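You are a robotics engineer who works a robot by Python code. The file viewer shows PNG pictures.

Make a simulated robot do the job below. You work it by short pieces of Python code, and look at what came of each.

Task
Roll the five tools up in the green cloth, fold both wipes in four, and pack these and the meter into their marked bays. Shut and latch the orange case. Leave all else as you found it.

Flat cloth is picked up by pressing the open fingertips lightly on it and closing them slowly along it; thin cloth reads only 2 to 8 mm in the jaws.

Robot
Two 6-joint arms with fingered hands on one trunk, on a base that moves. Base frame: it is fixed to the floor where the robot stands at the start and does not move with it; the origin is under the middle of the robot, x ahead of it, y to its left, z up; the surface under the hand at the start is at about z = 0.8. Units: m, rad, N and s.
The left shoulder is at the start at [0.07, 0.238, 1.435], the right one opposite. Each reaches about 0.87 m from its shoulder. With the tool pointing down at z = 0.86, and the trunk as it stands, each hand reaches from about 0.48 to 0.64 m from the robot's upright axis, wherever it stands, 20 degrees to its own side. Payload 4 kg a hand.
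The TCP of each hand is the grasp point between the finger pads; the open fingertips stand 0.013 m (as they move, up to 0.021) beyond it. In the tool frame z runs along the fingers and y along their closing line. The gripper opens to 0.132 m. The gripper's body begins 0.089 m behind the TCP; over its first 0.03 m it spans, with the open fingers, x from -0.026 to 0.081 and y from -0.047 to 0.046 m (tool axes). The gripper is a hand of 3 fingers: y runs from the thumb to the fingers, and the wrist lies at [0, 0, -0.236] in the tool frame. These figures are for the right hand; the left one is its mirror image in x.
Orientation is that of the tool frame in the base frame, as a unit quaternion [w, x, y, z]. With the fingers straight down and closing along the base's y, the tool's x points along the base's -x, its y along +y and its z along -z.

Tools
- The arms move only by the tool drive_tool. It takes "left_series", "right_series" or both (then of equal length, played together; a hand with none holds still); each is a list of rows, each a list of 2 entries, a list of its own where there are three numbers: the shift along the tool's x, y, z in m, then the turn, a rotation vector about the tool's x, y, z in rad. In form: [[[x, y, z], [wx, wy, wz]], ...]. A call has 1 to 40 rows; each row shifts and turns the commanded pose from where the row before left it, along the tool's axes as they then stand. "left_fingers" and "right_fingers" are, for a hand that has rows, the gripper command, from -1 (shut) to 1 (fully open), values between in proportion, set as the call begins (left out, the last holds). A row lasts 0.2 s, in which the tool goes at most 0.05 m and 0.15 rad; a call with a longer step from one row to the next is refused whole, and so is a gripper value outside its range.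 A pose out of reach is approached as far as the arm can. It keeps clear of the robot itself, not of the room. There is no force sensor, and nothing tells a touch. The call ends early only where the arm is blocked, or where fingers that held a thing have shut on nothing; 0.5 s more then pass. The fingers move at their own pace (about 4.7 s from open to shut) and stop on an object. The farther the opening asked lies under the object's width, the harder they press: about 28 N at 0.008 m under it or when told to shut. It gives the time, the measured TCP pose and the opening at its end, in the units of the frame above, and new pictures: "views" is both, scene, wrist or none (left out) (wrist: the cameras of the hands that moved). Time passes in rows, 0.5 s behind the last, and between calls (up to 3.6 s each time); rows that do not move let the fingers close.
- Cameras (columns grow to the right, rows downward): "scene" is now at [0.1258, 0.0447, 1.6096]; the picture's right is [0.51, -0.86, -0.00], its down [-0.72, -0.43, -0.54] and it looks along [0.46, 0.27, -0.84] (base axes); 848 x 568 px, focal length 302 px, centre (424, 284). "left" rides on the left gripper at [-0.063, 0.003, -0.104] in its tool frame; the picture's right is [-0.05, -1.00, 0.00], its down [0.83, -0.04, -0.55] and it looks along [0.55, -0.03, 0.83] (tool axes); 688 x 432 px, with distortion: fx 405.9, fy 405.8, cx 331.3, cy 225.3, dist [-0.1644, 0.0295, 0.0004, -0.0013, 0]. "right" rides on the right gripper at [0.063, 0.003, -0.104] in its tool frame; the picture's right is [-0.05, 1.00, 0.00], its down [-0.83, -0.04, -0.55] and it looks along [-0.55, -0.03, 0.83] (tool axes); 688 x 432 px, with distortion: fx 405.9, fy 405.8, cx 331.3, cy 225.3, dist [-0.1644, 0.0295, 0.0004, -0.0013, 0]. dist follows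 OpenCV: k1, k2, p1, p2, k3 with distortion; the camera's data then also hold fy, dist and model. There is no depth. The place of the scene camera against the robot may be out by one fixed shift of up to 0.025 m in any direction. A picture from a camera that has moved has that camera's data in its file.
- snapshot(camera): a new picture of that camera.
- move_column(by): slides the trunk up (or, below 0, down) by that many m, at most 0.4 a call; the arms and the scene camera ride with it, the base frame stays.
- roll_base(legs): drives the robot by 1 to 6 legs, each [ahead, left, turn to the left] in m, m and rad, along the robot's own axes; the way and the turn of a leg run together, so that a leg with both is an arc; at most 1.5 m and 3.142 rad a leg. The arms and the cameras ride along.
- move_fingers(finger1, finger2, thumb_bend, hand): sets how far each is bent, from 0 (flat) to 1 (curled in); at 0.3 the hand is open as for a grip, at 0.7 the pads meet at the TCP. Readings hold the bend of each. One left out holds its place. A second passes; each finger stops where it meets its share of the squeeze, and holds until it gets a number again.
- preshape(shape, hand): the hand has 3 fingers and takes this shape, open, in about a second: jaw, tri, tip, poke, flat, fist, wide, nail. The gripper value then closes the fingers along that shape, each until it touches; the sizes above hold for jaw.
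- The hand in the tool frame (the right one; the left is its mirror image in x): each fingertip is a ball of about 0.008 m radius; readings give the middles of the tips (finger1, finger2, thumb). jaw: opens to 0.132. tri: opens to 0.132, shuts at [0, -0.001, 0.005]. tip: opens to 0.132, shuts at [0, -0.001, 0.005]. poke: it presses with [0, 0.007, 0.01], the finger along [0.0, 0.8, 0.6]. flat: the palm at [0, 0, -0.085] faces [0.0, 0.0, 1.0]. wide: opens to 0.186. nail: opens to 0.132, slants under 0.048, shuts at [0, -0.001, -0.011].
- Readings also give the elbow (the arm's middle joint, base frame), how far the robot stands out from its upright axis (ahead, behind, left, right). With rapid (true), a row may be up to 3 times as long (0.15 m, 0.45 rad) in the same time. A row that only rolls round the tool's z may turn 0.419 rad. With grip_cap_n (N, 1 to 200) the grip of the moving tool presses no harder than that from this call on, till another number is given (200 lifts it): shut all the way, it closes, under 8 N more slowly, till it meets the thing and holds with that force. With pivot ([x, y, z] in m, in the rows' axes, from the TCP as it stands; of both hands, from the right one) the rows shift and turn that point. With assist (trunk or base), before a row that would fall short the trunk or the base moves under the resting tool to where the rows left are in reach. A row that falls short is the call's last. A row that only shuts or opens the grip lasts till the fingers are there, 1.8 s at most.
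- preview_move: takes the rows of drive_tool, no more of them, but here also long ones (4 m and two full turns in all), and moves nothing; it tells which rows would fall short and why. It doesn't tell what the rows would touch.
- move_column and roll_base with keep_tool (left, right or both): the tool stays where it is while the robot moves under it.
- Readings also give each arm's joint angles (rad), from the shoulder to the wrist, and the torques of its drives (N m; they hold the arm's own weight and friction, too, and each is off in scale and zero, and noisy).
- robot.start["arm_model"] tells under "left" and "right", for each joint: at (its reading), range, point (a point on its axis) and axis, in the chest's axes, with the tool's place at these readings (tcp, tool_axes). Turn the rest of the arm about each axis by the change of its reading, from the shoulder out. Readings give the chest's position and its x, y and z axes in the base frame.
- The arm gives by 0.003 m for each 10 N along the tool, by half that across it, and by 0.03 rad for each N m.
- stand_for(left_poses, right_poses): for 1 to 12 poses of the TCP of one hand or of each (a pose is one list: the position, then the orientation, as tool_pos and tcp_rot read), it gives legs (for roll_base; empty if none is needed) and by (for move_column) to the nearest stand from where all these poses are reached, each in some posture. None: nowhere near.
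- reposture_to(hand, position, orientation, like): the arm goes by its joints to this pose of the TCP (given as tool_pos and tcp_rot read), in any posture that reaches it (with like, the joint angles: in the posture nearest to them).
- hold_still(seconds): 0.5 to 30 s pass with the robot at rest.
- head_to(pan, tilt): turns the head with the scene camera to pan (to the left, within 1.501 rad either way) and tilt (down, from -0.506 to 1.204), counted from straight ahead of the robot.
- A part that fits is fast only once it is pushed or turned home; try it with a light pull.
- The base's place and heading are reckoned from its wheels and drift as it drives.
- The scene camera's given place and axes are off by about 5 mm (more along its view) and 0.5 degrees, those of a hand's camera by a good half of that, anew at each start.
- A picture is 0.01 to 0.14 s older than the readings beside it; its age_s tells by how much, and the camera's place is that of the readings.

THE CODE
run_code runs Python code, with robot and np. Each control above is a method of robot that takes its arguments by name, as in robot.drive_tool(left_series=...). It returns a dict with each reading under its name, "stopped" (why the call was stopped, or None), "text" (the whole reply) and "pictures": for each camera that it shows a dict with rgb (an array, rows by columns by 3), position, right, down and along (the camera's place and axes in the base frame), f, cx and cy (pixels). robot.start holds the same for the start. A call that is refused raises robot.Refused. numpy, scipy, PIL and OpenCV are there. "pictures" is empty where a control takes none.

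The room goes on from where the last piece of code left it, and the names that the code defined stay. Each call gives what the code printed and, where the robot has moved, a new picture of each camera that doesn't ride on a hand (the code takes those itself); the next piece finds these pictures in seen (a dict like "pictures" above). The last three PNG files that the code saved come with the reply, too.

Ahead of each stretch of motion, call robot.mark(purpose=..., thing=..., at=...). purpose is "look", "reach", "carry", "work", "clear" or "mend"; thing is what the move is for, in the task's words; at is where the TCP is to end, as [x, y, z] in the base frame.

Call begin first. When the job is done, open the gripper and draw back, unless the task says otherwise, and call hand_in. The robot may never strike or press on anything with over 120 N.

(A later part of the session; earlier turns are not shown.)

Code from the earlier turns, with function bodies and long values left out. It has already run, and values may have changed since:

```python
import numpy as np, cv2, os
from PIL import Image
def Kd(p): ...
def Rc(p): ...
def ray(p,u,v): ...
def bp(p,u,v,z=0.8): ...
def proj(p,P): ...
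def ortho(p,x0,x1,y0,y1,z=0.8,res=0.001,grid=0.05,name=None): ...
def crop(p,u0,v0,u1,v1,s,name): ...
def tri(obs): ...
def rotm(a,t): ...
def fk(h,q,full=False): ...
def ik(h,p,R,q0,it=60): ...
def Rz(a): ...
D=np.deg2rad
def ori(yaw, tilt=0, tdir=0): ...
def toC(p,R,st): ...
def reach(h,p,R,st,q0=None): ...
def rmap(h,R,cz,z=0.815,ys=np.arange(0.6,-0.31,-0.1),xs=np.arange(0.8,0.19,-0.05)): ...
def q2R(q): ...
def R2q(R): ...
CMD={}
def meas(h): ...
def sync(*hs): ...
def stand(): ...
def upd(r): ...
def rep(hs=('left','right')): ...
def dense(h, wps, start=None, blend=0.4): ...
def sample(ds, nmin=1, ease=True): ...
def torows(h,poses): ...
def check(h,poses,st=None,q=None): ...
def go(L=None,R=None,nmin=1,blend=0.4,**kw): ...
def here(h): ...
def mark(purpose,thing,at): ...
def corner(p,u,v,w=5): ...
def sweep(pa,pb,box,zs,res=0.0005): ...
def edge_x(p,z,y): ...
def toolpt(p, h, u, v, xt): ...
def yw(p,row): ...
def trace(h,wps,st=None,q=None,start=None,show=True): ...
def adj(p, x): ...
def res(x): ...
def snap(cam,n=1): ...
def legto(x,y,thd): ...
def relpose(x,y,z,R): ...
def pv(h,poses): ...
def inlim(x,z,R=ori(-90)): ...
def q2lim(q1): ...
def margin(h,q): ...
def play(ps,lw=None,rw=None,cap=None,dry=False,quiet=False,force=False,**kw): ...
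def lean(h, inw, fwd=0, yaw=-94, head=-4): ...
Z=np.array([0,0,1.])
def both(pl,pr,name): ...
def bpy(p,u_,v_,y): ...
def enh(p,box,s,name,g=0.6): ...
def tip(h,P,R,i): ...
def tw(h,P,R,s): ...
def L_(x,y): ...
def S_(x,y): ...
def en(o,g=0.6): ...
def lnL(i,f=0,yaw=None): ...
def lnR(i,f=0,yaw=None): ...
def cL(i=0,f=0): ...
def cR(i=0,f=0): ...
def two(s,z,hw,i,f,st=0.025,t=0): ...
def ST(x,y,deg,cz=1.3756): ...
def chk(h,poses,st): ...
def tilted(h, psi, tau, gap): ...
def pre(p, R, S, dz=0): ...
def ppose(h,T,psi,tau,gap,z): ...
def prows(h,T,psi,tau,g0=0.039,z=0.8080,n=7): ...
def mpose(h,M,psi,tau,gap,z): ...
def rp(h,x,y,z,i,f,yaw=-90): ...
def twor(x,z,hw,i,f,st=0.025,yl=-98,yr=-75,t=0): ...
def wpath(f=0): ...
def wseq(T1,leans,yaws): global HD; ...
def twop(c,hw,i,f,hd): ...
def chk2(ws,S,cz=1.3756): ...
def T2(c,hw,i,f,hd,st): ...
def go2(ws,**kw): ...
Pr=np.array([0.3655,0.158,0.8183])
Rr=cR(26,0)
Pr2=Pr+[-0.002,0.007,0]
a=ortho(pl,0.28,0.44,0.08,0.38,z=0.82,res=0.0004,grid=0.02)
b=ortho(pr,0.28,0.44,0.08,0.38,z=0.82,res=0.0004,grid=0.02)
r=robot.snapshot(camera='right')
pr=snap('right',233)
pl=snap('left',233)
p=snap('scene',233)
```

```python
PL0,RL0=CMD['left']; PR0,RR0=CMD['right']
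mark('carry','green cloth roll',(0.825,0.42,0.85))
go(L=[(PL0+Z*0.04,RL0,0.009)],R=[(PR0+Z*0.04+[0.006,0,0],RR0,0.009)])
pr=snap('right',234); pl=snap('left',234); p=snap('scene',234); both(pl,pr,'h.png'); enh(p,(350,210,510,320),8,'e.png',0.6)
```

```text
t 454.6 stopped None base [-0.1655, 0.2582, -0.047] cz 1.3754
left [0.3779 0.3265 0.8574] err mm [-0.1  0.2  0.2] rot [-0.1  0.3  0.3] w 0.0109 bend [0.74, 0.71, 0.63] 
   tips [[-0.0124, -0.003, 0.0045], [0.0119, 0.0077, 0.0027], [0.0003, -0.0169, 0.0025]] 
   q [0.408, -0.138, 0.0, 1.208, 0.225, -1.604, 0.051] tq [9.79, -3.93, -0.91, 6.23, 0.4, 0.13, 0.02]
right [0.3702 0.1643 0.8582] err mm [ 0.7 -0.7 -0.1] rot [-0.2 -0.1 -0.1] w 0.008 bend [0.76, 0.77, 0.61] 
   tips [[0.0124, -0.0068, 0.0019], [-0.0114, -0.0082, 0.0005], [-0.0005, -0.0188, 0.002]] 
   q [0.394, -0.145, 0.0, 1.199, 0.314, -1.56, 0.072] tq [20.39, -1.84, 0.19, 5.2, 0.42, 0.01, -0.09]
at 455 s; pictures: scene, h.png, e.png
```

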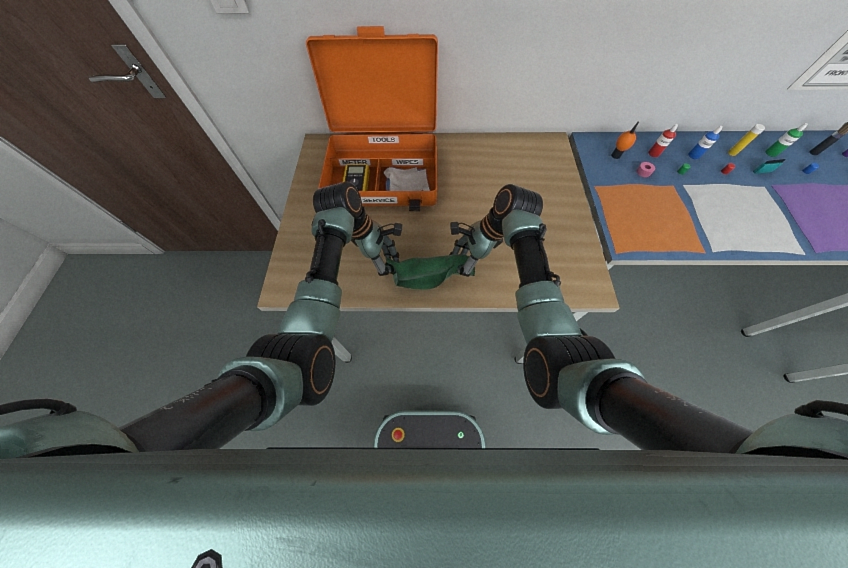

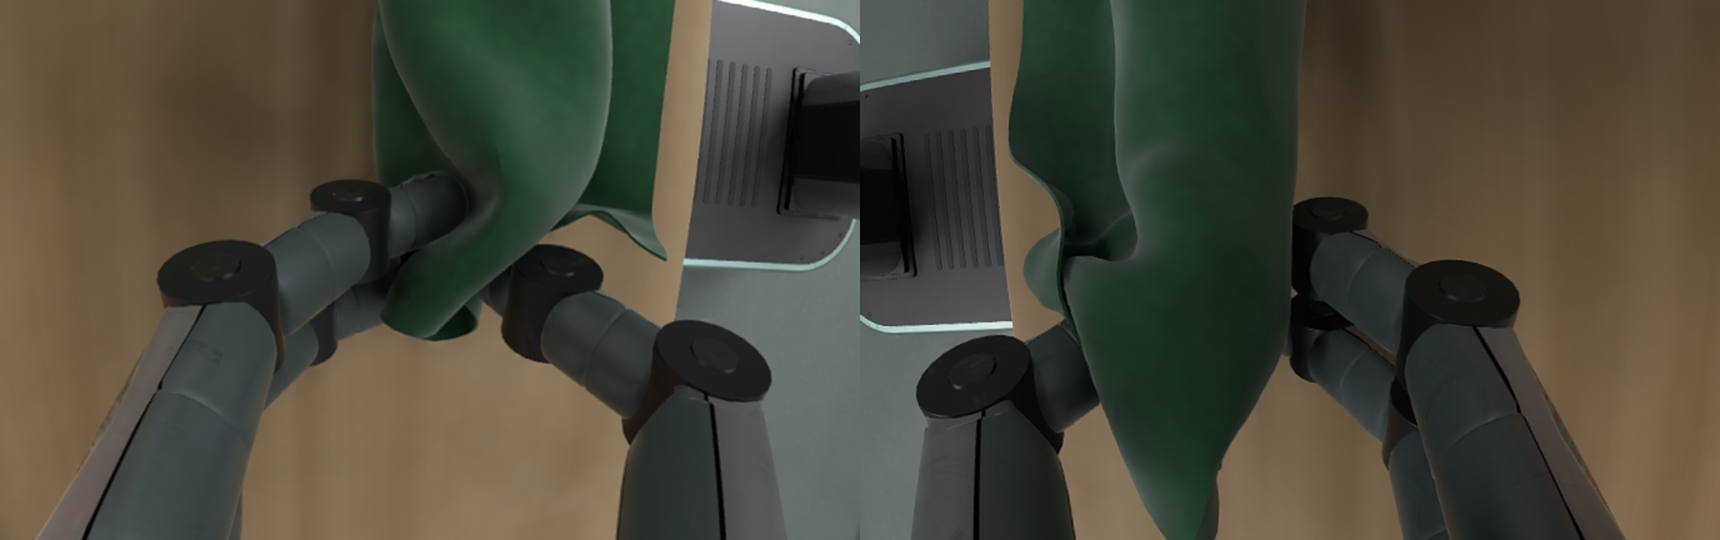

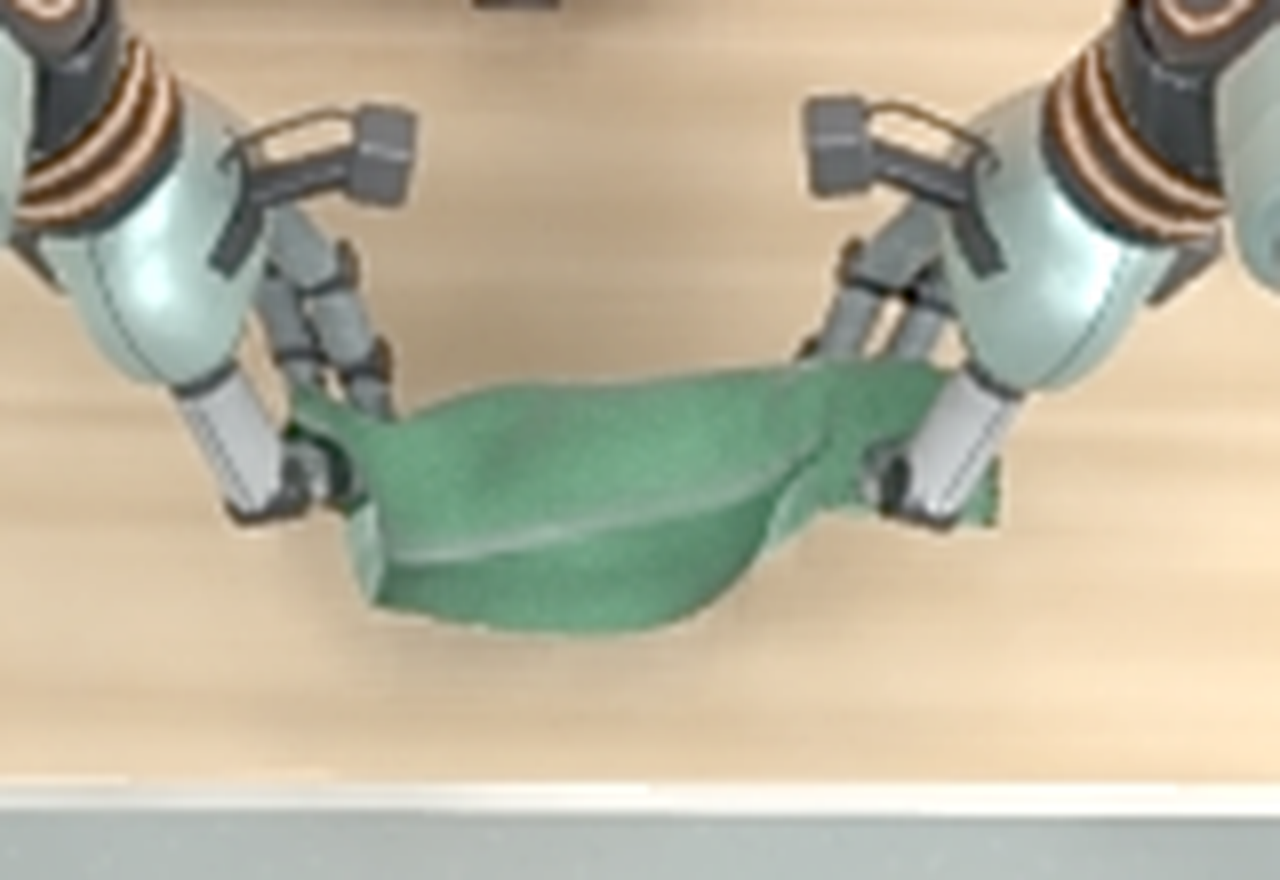

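```python
def toolpt(h,pic,u,v,xpl):
    P,R=meas(h); o=R.T@(np.array(pic['position'])-P); d=R.T@ray(pic,u,v); return (o+d*(xpl-o[0])/d[0]).round(4)
s=1.25
print('R thumb PIP',toolpt('right',pr,(972-860)/s,372/s,0.010),'f1 DIP',toolpt('right',pr,(1331-860)/s,213/s,0.021),'f1 PIP',toolpt('right',pr,(1461-860)/s,288/s,0.022))
print('L thumb DIP',toolpt('left',pl,557/s,266/s,-0.009),'PIP',toolpt('left',pl,714/s,354/s,-0.010),'f1 DIP',toolpt('left',pl,350/s,193/s,-0.021),'PIP',toolpt('left',pl,217/s,267/s,-0.022))
print('w.084: th DIP',toolpt('right',pr,128,227.5,0.009),'PIP',toolpt('right',pr,34,318.5,0.010),'f DIP',toolpt('right',pr,565,173.5,0.021),'PIP',toolpt('right',pr,646.5,250,0.022))
def shifted(p,d):
    q=dict(p); q['position']=np.array(p['position'])+d; return q
ps=shifted(p,[0.004,0.010,0])
print('tail left corner',tri([(pl,532,208),(ps,397.3,285.4)]))
for z in (0.82,0.835,0.85):
    print(z,'tail mid: scene',bp(ps,425,289,z).round(3),'left',bp(pl,539,0,z).round(3),'right',bp(pr,129,0,z).round(3))
a=ortho(ps,0.58,0.95,0.15,0.6,z=0.868,res=0.0005,grid=0.02,name='o.png')
enh(p,(290,15,460,220),6,'e.png',0.7)
```

```text
R thumb PIP [ 0.01   -0.0509 -0.0425] f1 DIP [ 0.021   0.0128 -0.011 ] f1 PIP [ 0.022   0.0299 -0.0399]
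L thumb DIP [-0.009  -0.0285 -0.0169] PIP [-0.01   -0.0499 -0.0446] f1 DIP [-0.021   0.0142 -0.0126] PIP [-0.022   0.0307 -0.0428]
w.084: th DIP [ 0.009  -0.0546 -0.0138] PIP [ 0.01   -0.0613 -0.049 ] f DIP [ 0.021   0.0596 -0.0156] PIP [ 0.022   0.06   -0.0485]
tail left corner (array([0.31370198, 0.32125921, 0.85622979]), [array([  3.1, -22.8]), array([-2.9, -0.4])])
0.82 tail mid: scene [0.316 0.243 0.82 ] left [0.296 0.253 0.82 ] right [0.297 0.258 0.82 ]
0.835 tail mid: scene [0.309 0.244 0.835] left [0.304 0.258 0.835] right [0.305 0.25  0.835]
0.85 tail mid: scene [0.302 0.244 0.85 ] left [0.312 0.263 0.85 ] right [0.312 0.243 0.85 ]
at 455 s; pictures: o.png, e.png
```

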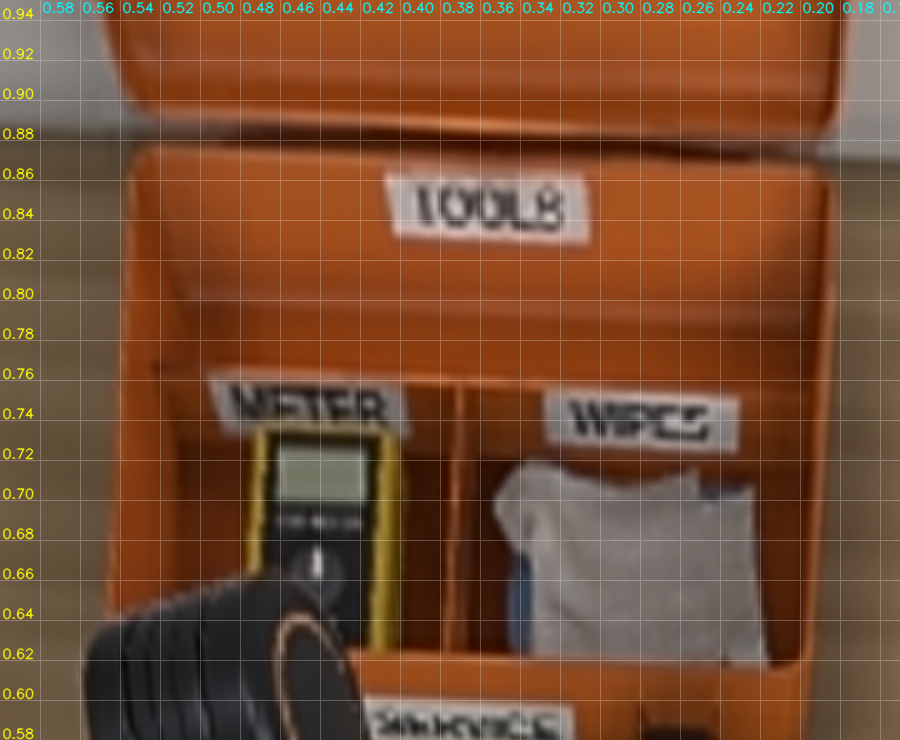

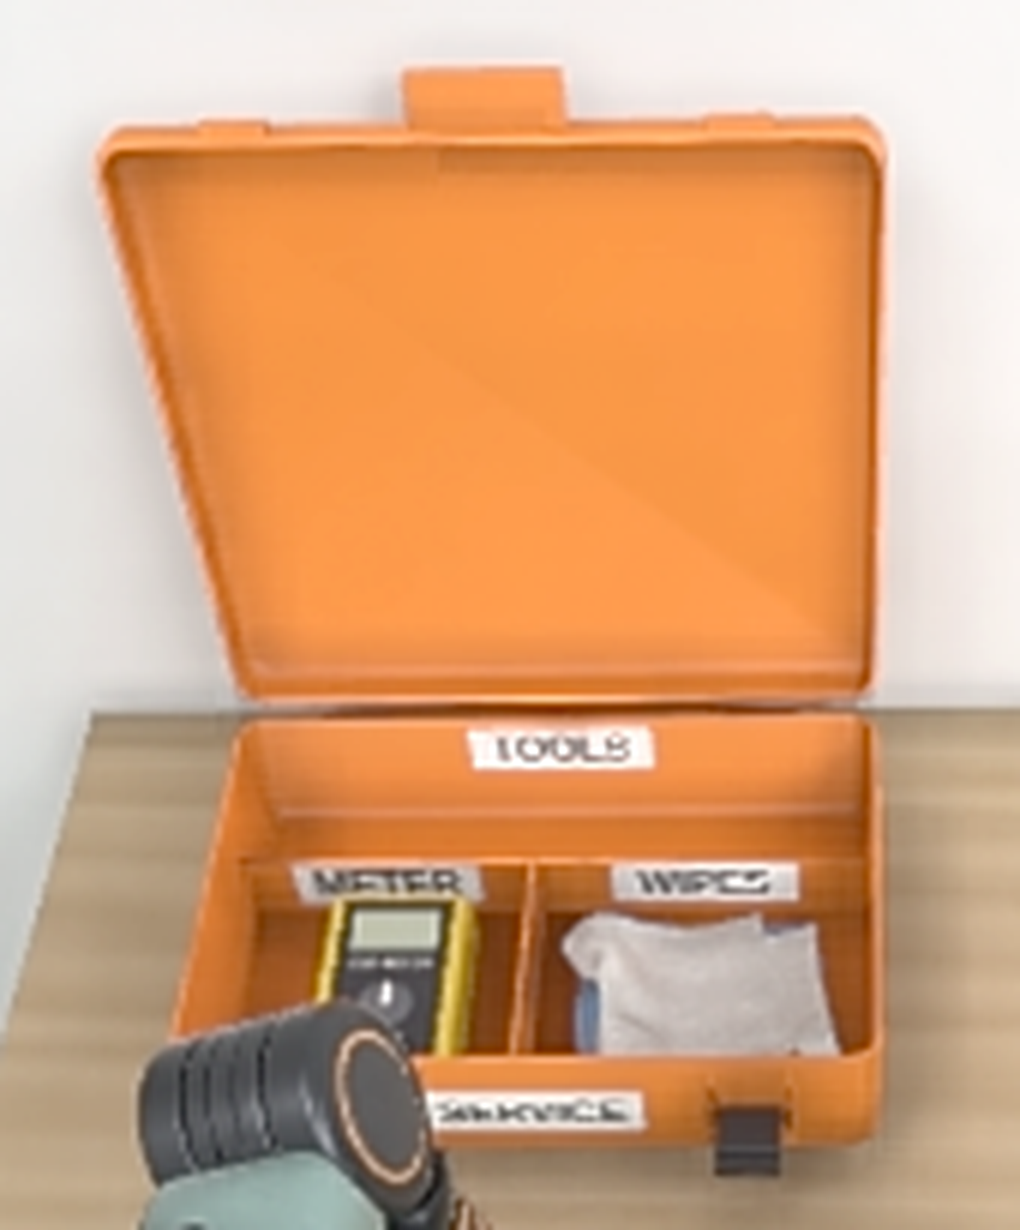

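```python
print('left leg foot',bp(ps,347,361,0.0).round(3),bp(ps,341,359,0.0).round(3),'right',bp(ps,519,361,0).round(3))
HW=0.081
def rollp(c,f,il=21,ir=27,hd=-3,hw=HW):
    vv=np.array([-np.sin(D(hd)),np.cos(D(hd)),0]); c=np.array(c,float)
    return (c+vv*hw,lean('left',il,f,hd-90,hd)),(c-vv*hw,lean('right',ir,f,hd-90,hd))
for yc in (0.37,0.39):
  for S in [(0.15,0.32,5),(0.17,0.32,5),(0.19,0.31,6),(0.17,0.31,8),(0.15,0.31,8)]:
    ws=[rollp((0.74,yc,0.935),10),rollp((0.845,yc,0.925),30),rollp((0.842,yc,0.865),30),rollp((0.831,yc,0.84),10)]
    print(yc,S,chk2(ws,S))
```

```text
left leg foot [0.326 0.636 0.   ] [0.338 0.667 0.   ] right [ 0.285 -0.234  0.   ]
0.37 (0.15, 0.32, 5) ([(0.0, 0.09), (0.0, 0.15), (0.0, 0.17), (0.037, 0.17)], [(0.0, 0.04), (0.0, 0.11), (0.0, 0.13), (0.001, 0.15)])
0.37 (0.17, 0.32, 5) ([(0.0, 0.05), (0.0, 0.12), (0.0, 0.14), (0.028, 0.0)], [(0.0, 0.02), (0.0, 0.07), (0.0, 0.09), (0.0, 0.2)])
0.37 (0.19, 0.31, 6) ([(0.0, 0.03), (0.0, 0.1), (0.0, 0.12), (0.01, 0.18)], [(0.0, -0.0), (0.0, 0.03), (0.0, 0.05), (0.0, 0.16)])
0.37 (0.17, 0.31, 8) ([(0.0, 0.03), (0.0, 0.1), (0.0, 0.12), (0.039, 0.0)], [(0.0, 0.06), (0.0, 0.1), (0.0, 0.11), (0.0, 0.22)])
0.37 (0.15, 0.31, 8) ([(0.0, 0.06), (0.0, 0.12), (0.0, 0.16), (0.054, 0.16)], [(0.0, 0.08), (0.0, 0.14), (0.0, 0.15), (0.0, 0.25)])
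0.39 (0.15, 0.32, 5) ([(0.0, 0.13), (0.0, 0.18), (0.0, 0.2), (0.041, 0.22)], [(0.0, -0.0), (0.0, 0.08), (0.0, 0.1), (0.005, 0.21)])
0.39 (0.17, 0.32, 5) ([(0.0, 0.1), (0.0, 0.16), (0.0, 0.18), (0.027, 0.0)], [(0.0, -0.03), (0.0, 0.03), (0.0, 0.05), (0.0, 0.17)])
0.39 (0.19, 0.31, 6) ([(0.0, 0.08), (0.0, 0.14), (0.0, 0.15), (0.009, 0.21)], [(0.0, -0.06), (0.0, -0.01), (0.0, 0.01), (0.0, 0.14)])
0.39 (0.17, 0.31, 8) ([(0.0, 0.08), (0.0, 0.14), (0.0, 0.16), (0.038, 0.0)], [(0.0, 0.01), (0.0, 0.06), (0.0, 0.07), (0.0, 0.19)])
0.39 (0.15, 0.31, 8) ([(0.0, 0.11), (0.0, 0.16), (0.0, 0.19), (0.053, 0.19)], [(0.0, 0.03), (0.0, 0.1), (0.0, 0.12), (0.0, 0.23)])
at 455 s; pictures: none, as the robot has not moved
```

```python
for yc in (0.365,0.38):
  for S in [(0.19,0.335,2),(0.205,0.335,2),(0.19,0.335,4),(0.205,0.33,4),(0.18,0.34,1)]:
    ws=[rollp((0.77,yc,0.935),10,23,30),rollp((0.845,yc,0.925),30,23,30),rollp((0.842,yc,0.865),30,22,28),rollp((0.832,yc,0.842),13,21,27)]
    print(yc,S,chk2(ws,S))
```

```text
0.365 (0.19, 0.335, 2) ([(0.0, 0.09), (0.0, 0.11), (0.0, 0.12), (0.0, 0.18)], [(0.0, 0.05), (0.0, 0.06), (0.0, 0.06), (0.0, 0.15)])
0.365 (0.205, 0.335, 2) ([(0.0, 0.07), (0.0, 0.09), (0.0, 0.09), (0.0, 0.16)], [(0.0, 0.04), (0.0, 0.04), (0.0, 0.04), (0.0, 0.12)])
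0.365 (0.19, 0.335, 4) ([(0.0, 0.06), (0.0, 0.08), (0.0, 0.09), (0.0, 0.16)], [(0.0, 0.09), (0.0, 0.09), (0.0, 0.08), (0.0, 0.17)])
0.365 (0.205, 0.33, 4) ([(0.0, 0.05), (0.0, 0.07), (0.0, 0.07), (0.0, 0.14)], [(0.0, 0.07), (0.0, 0.07), (0.0, 0.07), (0.0, 0.13)])
0.365 (0.18, 0.34, 1) ([(0.0, 0.11), (0.0, 0.13), (0.0, 0.14), (0.0, 0.2)], [(0.0, 0.06), (0.0, 0.07), (0.0, 0.07), (0.0, 0.16)])
0.38 (0.19, 0.335, 2) ([(0.0, 0.13), (0.0, 0.14), (0.0, 0.14), (0.0, 0.2)], [(0.0, 0.01), (0.0, 0.03), (0.0, 0.03), (0.0, 0.12)])
0.38 (0.205, 0.335, 2) ([(0.0, 0.1), (0.0, 0.12), (0.0, 0.12), (0.0, 0.19)], [(0.0, -0.0), (0.0, 0.01), (0.0, 0.01), (0.0, 0.09)])
0.38 (0.19, 0.335, 4) ([(0.0, 0.09), (0.0, 0.11), (0.0, 0.12), (0.0, 0.18)], [(0.0, 0.05), (0.0, 0.06), (0.0, 0.05), (0.0, 0.15)])
0.38 (0.205, 0.33, 4) ([(0.0, 0.08), (0.0, 0.1), (0.0, 0.1), (0.0, 0.17)], [(0.0, 0.03), (0.0, 0.04), (0.0, 0.03), (0.0, 0.11)])
0.38 (0.18, 0.34, 1) ([(0.0, 0.15), (0.0, 0.16), (0.0, 0.16), (0.0, 0.22)], [(0.0, 0.03), (0.0, 0.04), (0.0, 0.05), (0.0, 0.14)])
at 455 s; pictures: none, as the robot has not moved
```

```python
S7=(0.19,0.333,3)
print('spacing now',np.linalg.norm(CMD['left'][0]-CMD['right'][0]))
wl,wr=rollp((0.775,0.372,0.935),12,23,29)
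qL=pre(*wl,S7); qR=pre(*wr,S7); print(qL[0].round(3),qR[0].round(3))
mark('carry','green cloth roll',wl[0])
go(L=[(qL[0],qL[1],0.016)],R=[(qR[0],qR[1],0.016)])
r=upd(robot.roll_base(legs=[legto(*S7)])); sync(); rep()
pr=snap('right',235); pl=snap('left',235); p=snap('scene',235); both(pl,pr,'h.png')
a=ortho(pl,0.66,0.92,0.18,0.58,z=0.868,res=0.0005,grid=0.02); b=ortho(pr,0.66,0.92,0.18,0.58,z=0.868,res=0.0005,grid=0.02)
Image.fromarray(np.hstack([a,b])).save('o.png')
enh(p,(320,160,540,330),6,'e.png',0.7)
```

```text
spacing now 0.16153957281758555
[0.433 0.319 0.935] [0.408 0.159 0.935]
t 456.6 stopped None base [-0.1655, 0.2582, -0.047] cz 1.3754
left [0.433  0.3193 0.935 ] err mm [0.3 0.3 0. ] rot [0.1 0.2 0.2] w 0.0109 bend [0.74, 0.71, 0.63] 
   tips [[-0.0124, -0.003, 0.0045], [0.0119, 0.0077, 0.0027], [0.0003, -0.0169, 0.0025]] 
   q [0.48, -0.122, 0.0, 1.318, 0.302, -1.616, -0.054] tq [10.29, -2.54, -0.87, 6.4, 0.49, 0.32, 0.03]
right [0.4089 0.1591 0.9355] err mm [0.7 0.2 0.5] rot [0.1 0.2 0.1] w 0.008 bend [0.76, 0.77, 0.61] 
   tips [[0.0124, -0.0068, 0.0019], [-0.0114, -0.0082, 0.0005], [0.0006, -0.0187, 0.0009]] 
   q [0.358, -0.145, 0.0, 1.466, 0.339, -1.553, 0.122] tq [19.98, -1.35, 0.11, 5.51, 0.49, 0.29, -0.11]
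t 469.6 stopped None base [0.1851, 0.3323, 0.059] cz 1.3754
left [0.7732 0.4572 0.9343] err mm [0. 0. 0.] rot [0. 0. 0.] w 0.0109 bend [0.74, 0.71, 0.63] 
   tips [[-0.0124, -0.003, 0.0045], [0.0119, 0.0077, 0.0027], [0.0003, -0.0169, 0.0025]] 
   q [0.478, -0.124, 0.0, 1.319, 0.302, -1.616, -0.054] tq [10.12, -3.63, -0.73, 6.68, 0.47, 0.34, 0.02]
right [0.7662 0.2952 0.935 ] err mm [0. 0. 0.] rot [0. 0. 0.] w 0.008 bend [0.76, 0.77, 0.61] 
   tips [[0.0124, -0.0068, 0.0019], [-0.0114, -0.0082, 0.0005], [0.0006, -0.0187, 0.0009]] 
   q [0.354, -0.145, 0.0, 1.47, 0.34, -1.555, 0.122] tq [19.25, -1.9, -0.11, 5.63, 0.44, 0.17, -0.02]
at 470 s; pictures: scene, h.png, o.png, e.png
```

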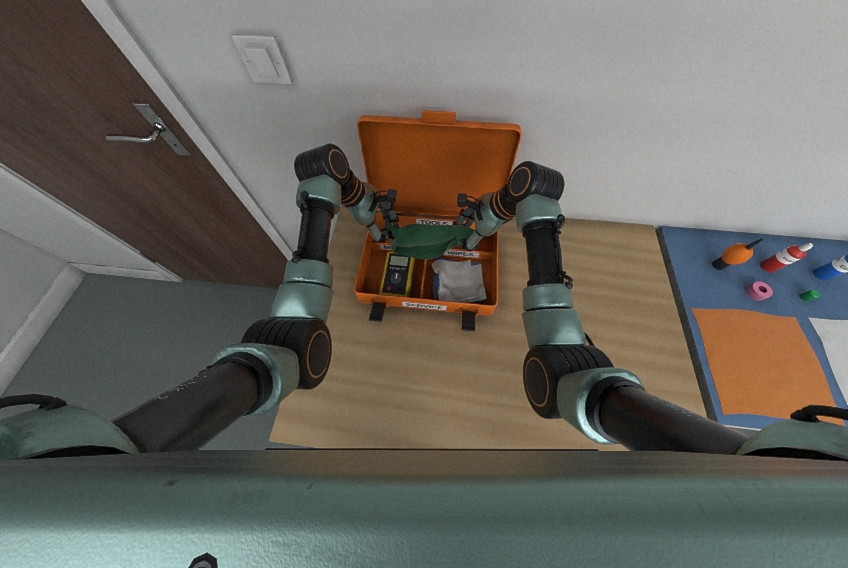

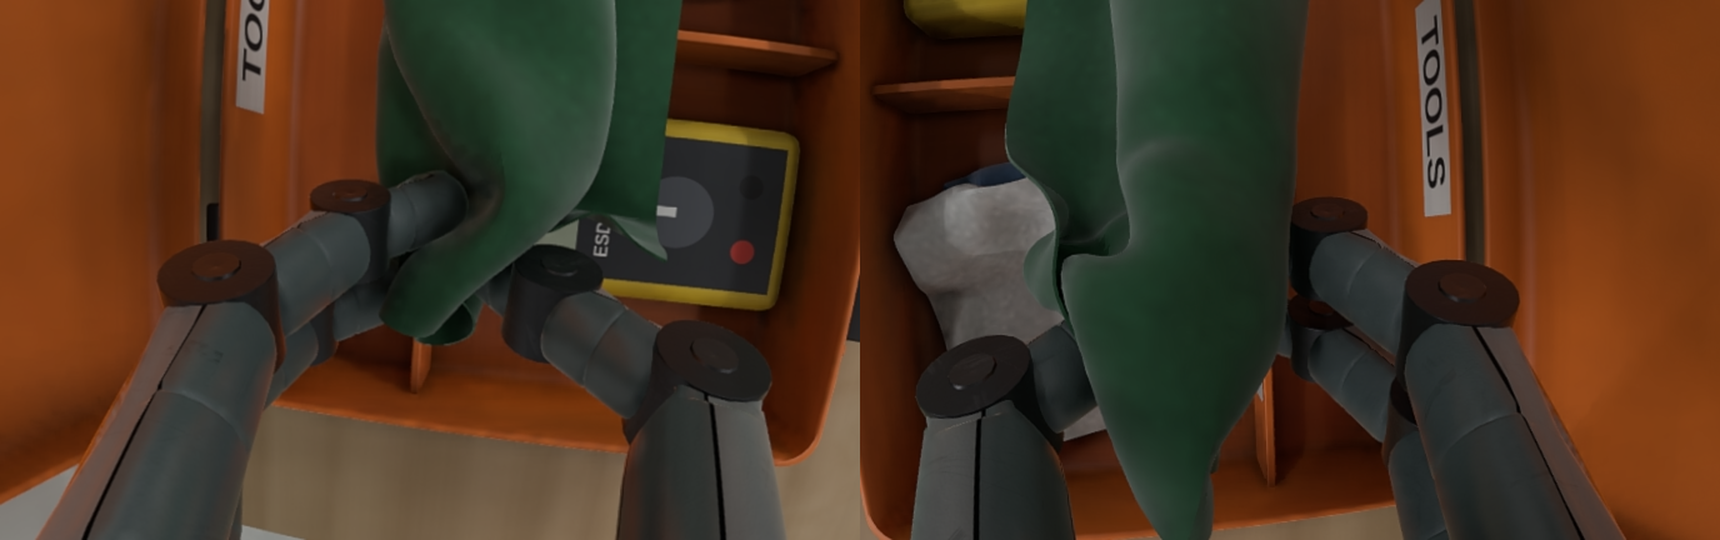

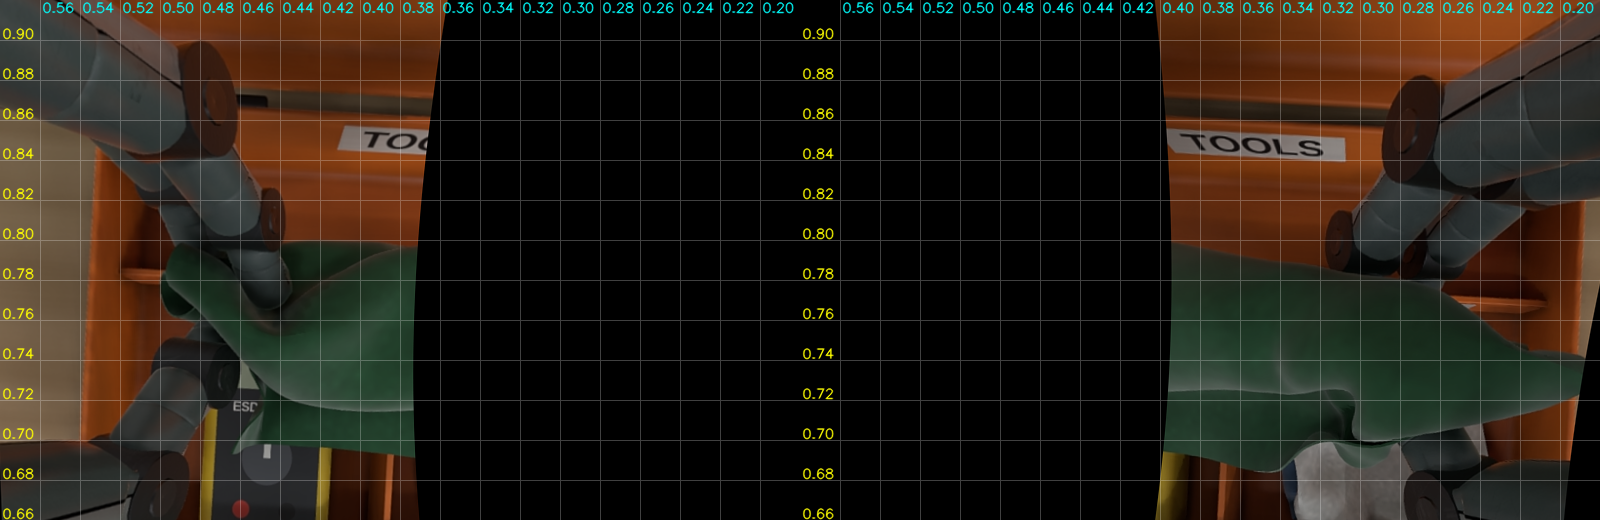

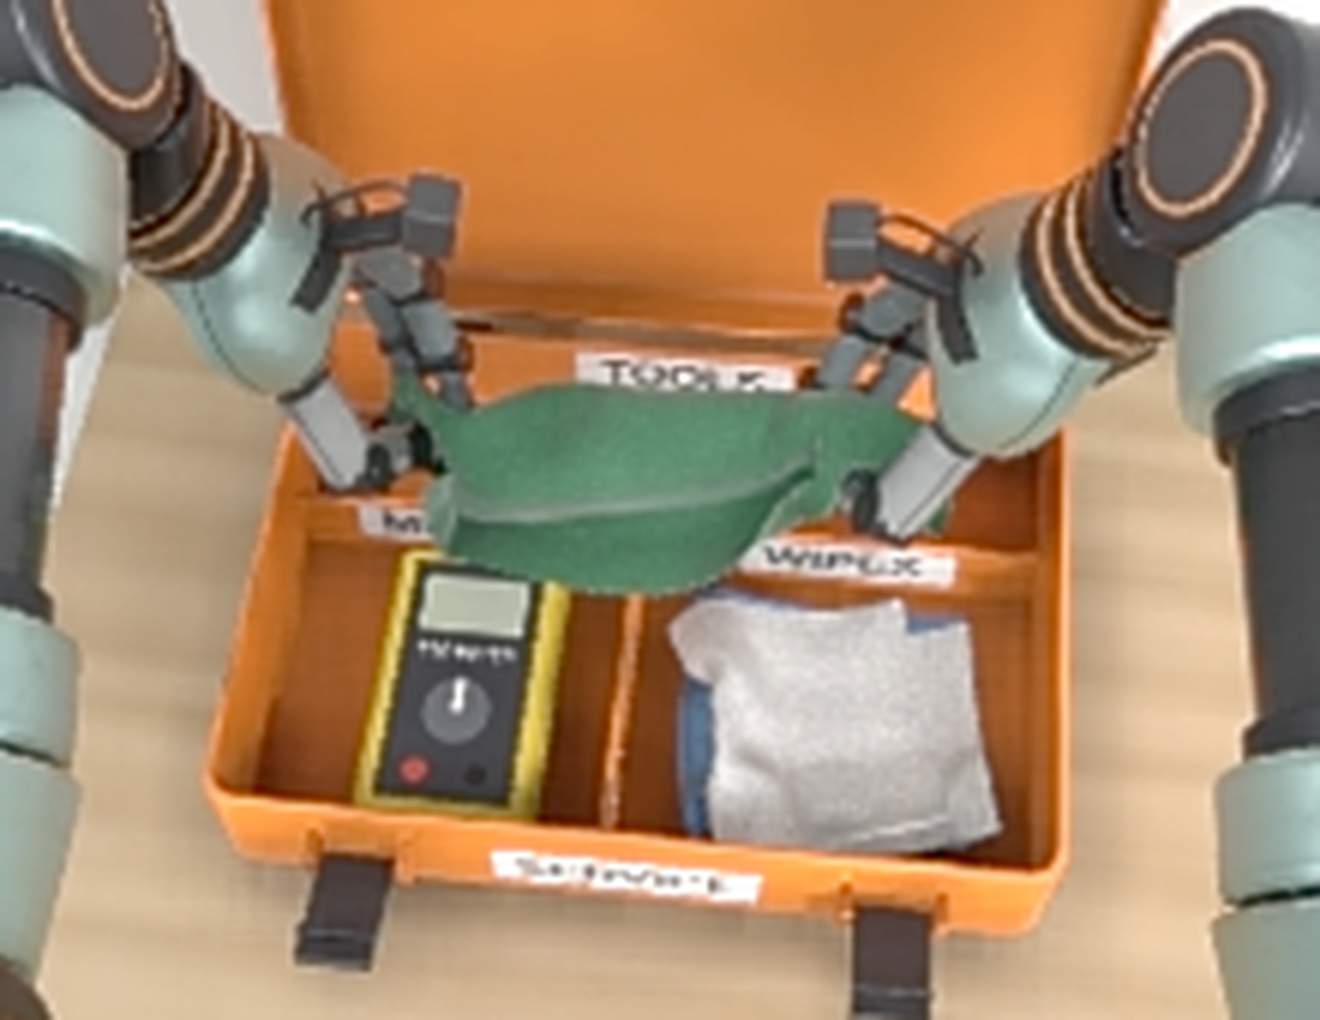

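```python
def RP(c,f,il,ir,st):
    a,b=rollp(c,f,il,ir,-2.6); return (a[0],a[1],st),(b[0],b[1],st)
ws=[RP((0.838,0.373,0.928),37,25,31,0.016),RP((0.837,0.373,0.872),37,24,30,0.012)]
print(chk2([(w[0][:2],w[1][:2]) for w in ws],(0.1851,0.3323,3.38)))
go2(ws,blend=0.3)
pr=snap('right',236); pl=snap('left',236); p=snap('scene',236); both(pl,pr,'h.png')
enh(p,(320,160,540,330),6,'e.png',0.7)
```

```text
([(0.0, 0.1), (0.0, 0.1)], [(0.0, 0.05), (0.0, 0.06)])
t 472.4 stopped None base [0.1848, 0.3322, 0.059] cz 1.3754
left [0.84   0.4532 0.8718] err mm [-0.7 -0.7 -0.2] rot [0.2 0.1 0.1] w 0.0109 bend [0.74, 0.71, 0.63] 
   tips [[-0.0124, -0.003, 0.0045], [0.0119, 0.0077, 0.0027], [0.0003, -0.0169, 0.0025]] 
   q [0.422, -0.098, 0.0, 1.08, 0.471, -0.96, -0.4] tq [10.09, -2.27, -0.84, 6.86, 0.6, 0.77, -0.01]
right [0.8326 0.292  0.8721] err mm [-0.7 -0.1  0.1] rot [ 0.2 -0.1  0.1] w 0.008 bend [0.76, 0.77, 0.61] 
   tips [[0.0124, -0.0068, 0.0019], [-0.0114, -0.0082, 0.0005], [0.0006, -0.0187, 0.0009]] 
   q [0.305, -0.117, 0.0, 1.218, 0.457, -0.899, -0.25] tq [18.79, -1.58, 0.1, 6.34, 0.36, 0.34, 0.0]
at 472 s; pictures: scene, h.png, e.png
```

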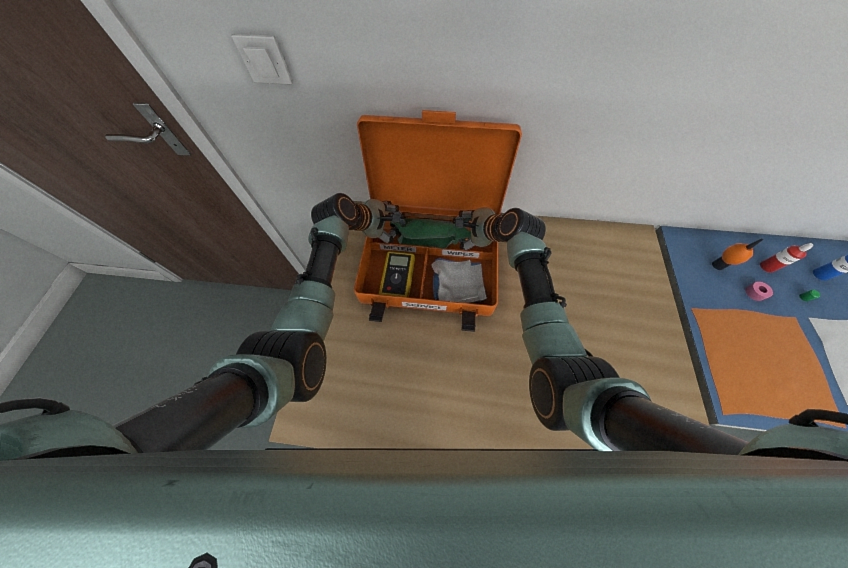

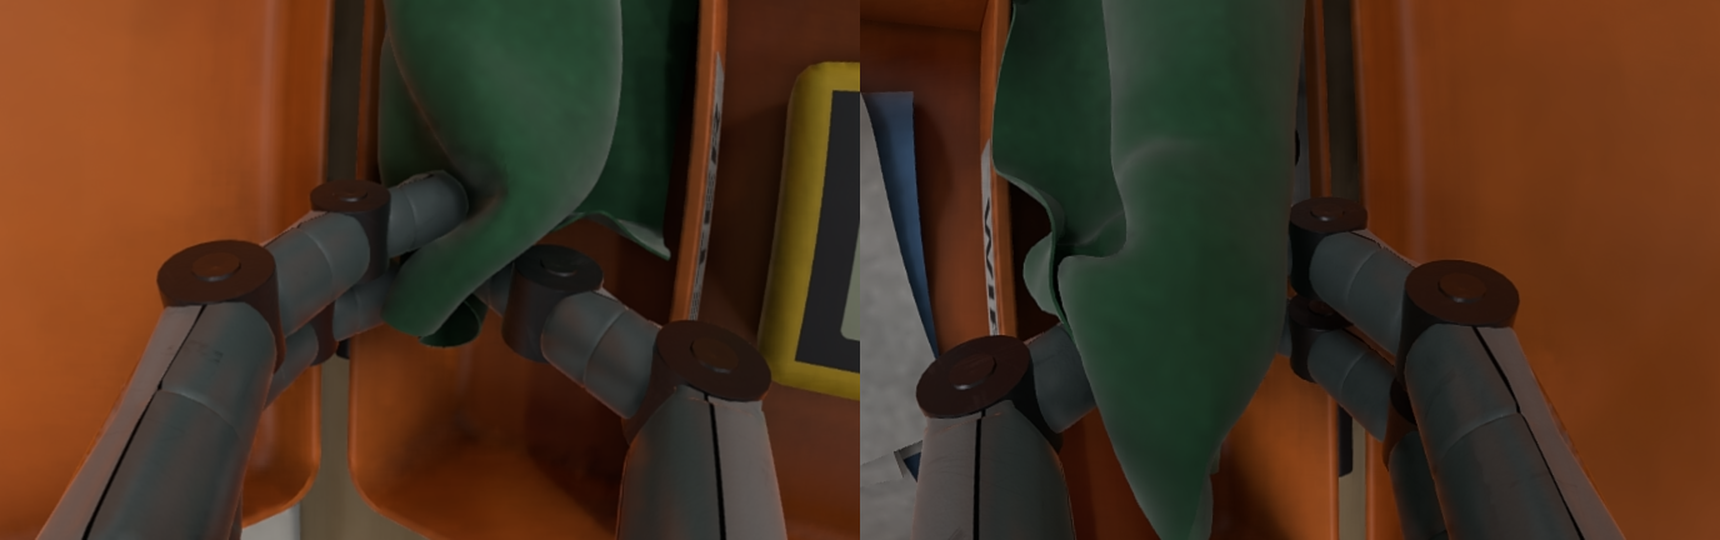

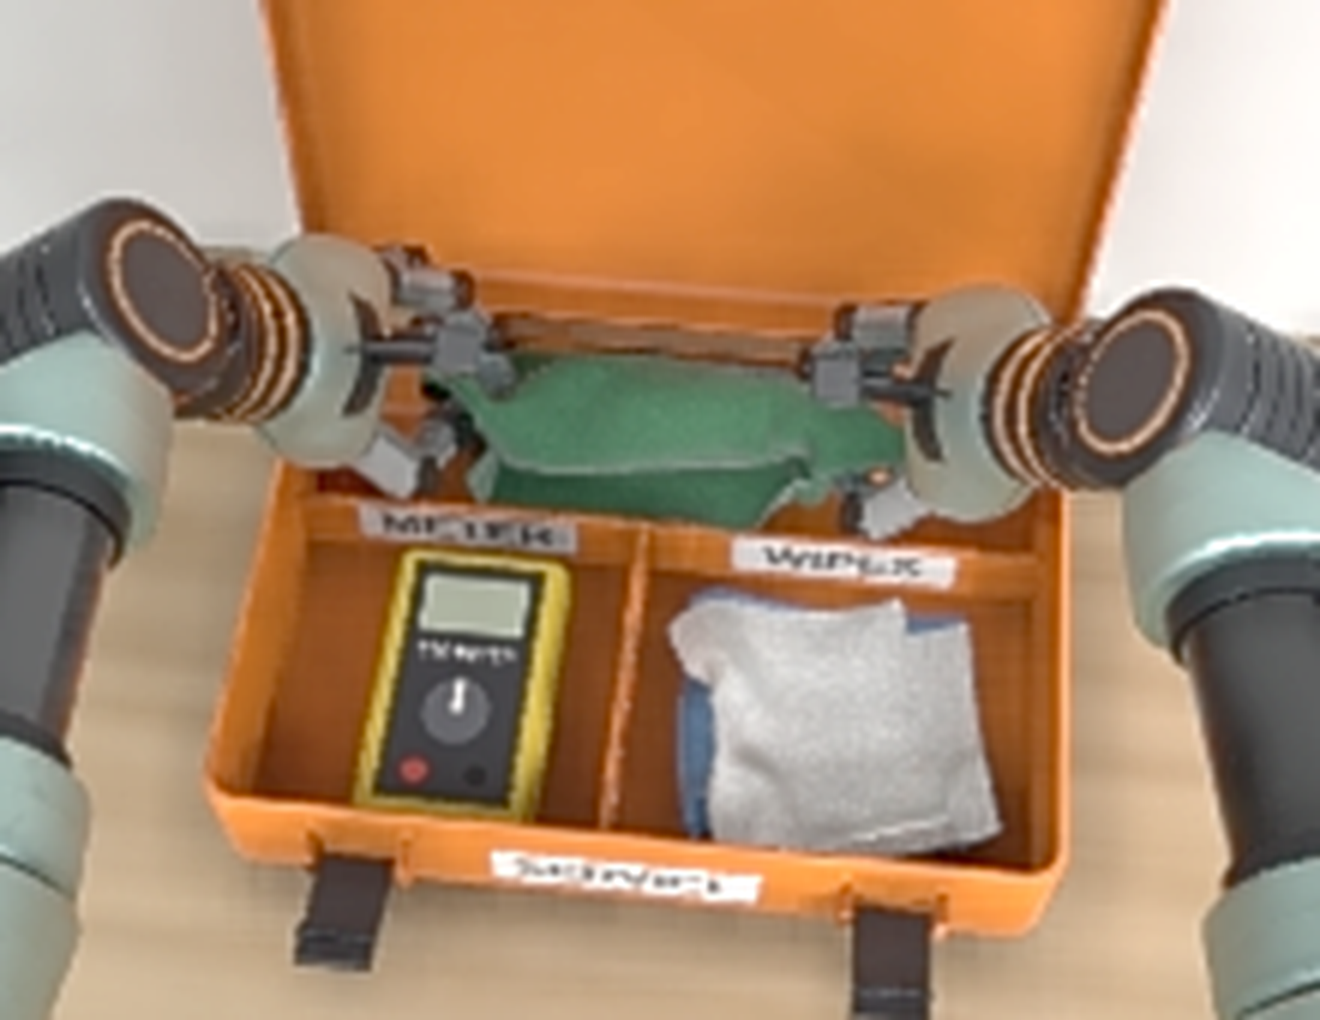

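```python
CH=-2.6; cu=np.array([np.cos(D(CH)),np.sin(D(CH)),0]); cv=np.array([-cu[1],cu[0],0]); CO=np.array([0.7818,0.373,0])
def clear(h,P,R,chains):
    out=[]
    for ch in chains:
        pts=np.concatenate([np.linspace(ch[k],ch[k+1],12) for k in range(len(ch)-1)])
        W=P+pts[:,:3]@R.T; a=(W-CO)@cu; z=W[:,2]
        def box(a0,a1,zt): return (np.hypot(np.maximum(0,np.maximum(a0-a,a-a1)),np.maximum(0,z-zt))-pts[:,3]).min()
        out.append((round(box(-0.003,0,0.846)*1e3),round(box(0.078,0.082,0.868)*1e3)))
    return out
def chains(h,op=0):
    sg=1 if h=='left' else -1; o=op/2
    th=np.array([[0,-0.018-o,0.002,.008],[0,-0.029-o*.8,-0.017,.0095],[0,-0.05-o*.35,-0.044,.011]])
    fo=np.array([[sg*.012,0.008+o,0.003,.008],[sg*.012,0.024+o*.85,-0.013,.0095],[sg*.012,0.038+o*.55,-0.043,.011]]) if h=='left' else np.array([[-.012,-0.008+o,0.001,.008],[-.012,0.013+o*.85,-0.011,.0095],[-.012,0.030+o*.55,-0.04,.011]])
    return [th,fo]
for c,f in [((0.837,0.872),37),((0.826,0.864),30),((0.824,0.852),20),((0.824,0.843),13),((0.822,0.838),8),((0.823,0.835),5),((0.821,0.842),10)]:
    a,b=rollp((c[0],0.373,c[1]),f,21,27,CH)
    print(c,f,'L',clear('left',*a,chains('left')),clear('left',*a,chains('left',0.012)),'R',clear('right',*b,chains('right')),clear('right',*b,chains('right',0.02)),chk2([(a,b)],(0.1848,0.3322,3.38)))
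```

```text
(0.837, 0.872) 37 L [(15, 28), (62, 5)] [(13, 33), (68, 2)] R [(15, 28), (47, 11)] [(10, 36), (56, 7)] ([(0.0, 0.07)], [(0.0, 0.03)])
(0.826, 0.864) 30 L [(10, 41), (49, 12)] [(7, 46), (55, 8)] R [(10, 41), (33, 16)] [(4, 49), (43, 11)] ([(0.0, 0.09)], [(0.0, 0.04)])
(0.824, 0.852) 20 L [(5, 44), (44, 6)] [(1, 50), (50, 2)] R [(4, 44), (29, 13)] [(-2, 54), (38, 6)] ([(0.0, 0.14)], [(0.0, 0.09)])
(0.824, 0.843) 13 L [(1, 45), (44, 1)] [(-2, 51), (49, -3)] R [(1, 45), (28, 6)] [(-5, 55), (38, 1)] ([(0.0, 0.17)], [(0.0, 0.14)])
(0.822, 0.838) 8 L [(-1, 47), (41, -2)] [(-4, 53), (47, -6)] R [(-1, 47), (25, 2)] [(-7, 57), (35, -3)] ([(0.003, 0.19)], [(0.0, 0.17)])
(0.823, 0.835) 5 L [(0, 47), (42, -6)] [(-4, 53), (48, -10)] R [(-1, 47), (26, -1)] [(-6, 57), (36, -7)] ([(0.016, 0.19)], [(0.0, 0.19)])
(0.821, 0.842) 10 L [(1, 48), (40, 2)] [(-3, 54), (46, -2)] R [(0, 48), (24, 6)] [(-6, 58), (34, 1)] ([(0.0, 0.19)], [(0.0, 0.16)])
at 472 s; pictures: none, as the robot has not moved
```

```python
ws=[RP((0.826,0.373,0.863),29,22,28,0.008),RP((0.823,0.373,0.846),13,21,27,0.008)]
go2(ws,blend=0.3)
pr=snap('right',237); pl=snap('left',237); p=snap('scene',237); both(pl,pr,'h.png')
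enh(p,(320,160,540,330),6,'e.png',0.7)
```

```text
t 473.9 stopped None base [0.1848, 0.3322, 0.059] cz 1.3754
left [0.8267 0.4537 0.846 ] err mm [ 0.  -0.2  0. ] rot [ 0.1  0.3 -0.1] w 0.0109 bend [0.74, 0.72, 0.63] 
   tips [[-0.0124, -0.003, 0.0045], [0.0124, 0.0062, 0.003], [0.0003, -0.0169, 0.0025]] 
   q [0.735, -0.112, 0.0, 0.621, 0.314, -1.169, -0.178] tq [11.68, -3.41, -0.91, 6.58, 0.35, 0.22, 0.01]
right [0.8186 0.2921 0.8465] err mm [-0.7  0.   0.5] rot [ 0.  -0.1  0.3] w 0.008 bend [0.76, 0.77, 0.61] 
   tips [[0.0124, -0.0068, 0.0019], [-0.0114, -0.0082, 0.0005], [0.0006, -0.0187, 0.0009]] 
   q [0.545, -0.106, 0.0, 0.911, 0.374, -1.19, -0.007] tq [23.03, -0.76, -0.03, 5.48, 0.43, 0.26, -0.12]
at 474 s; pictures: scene, h.png, e.png
```

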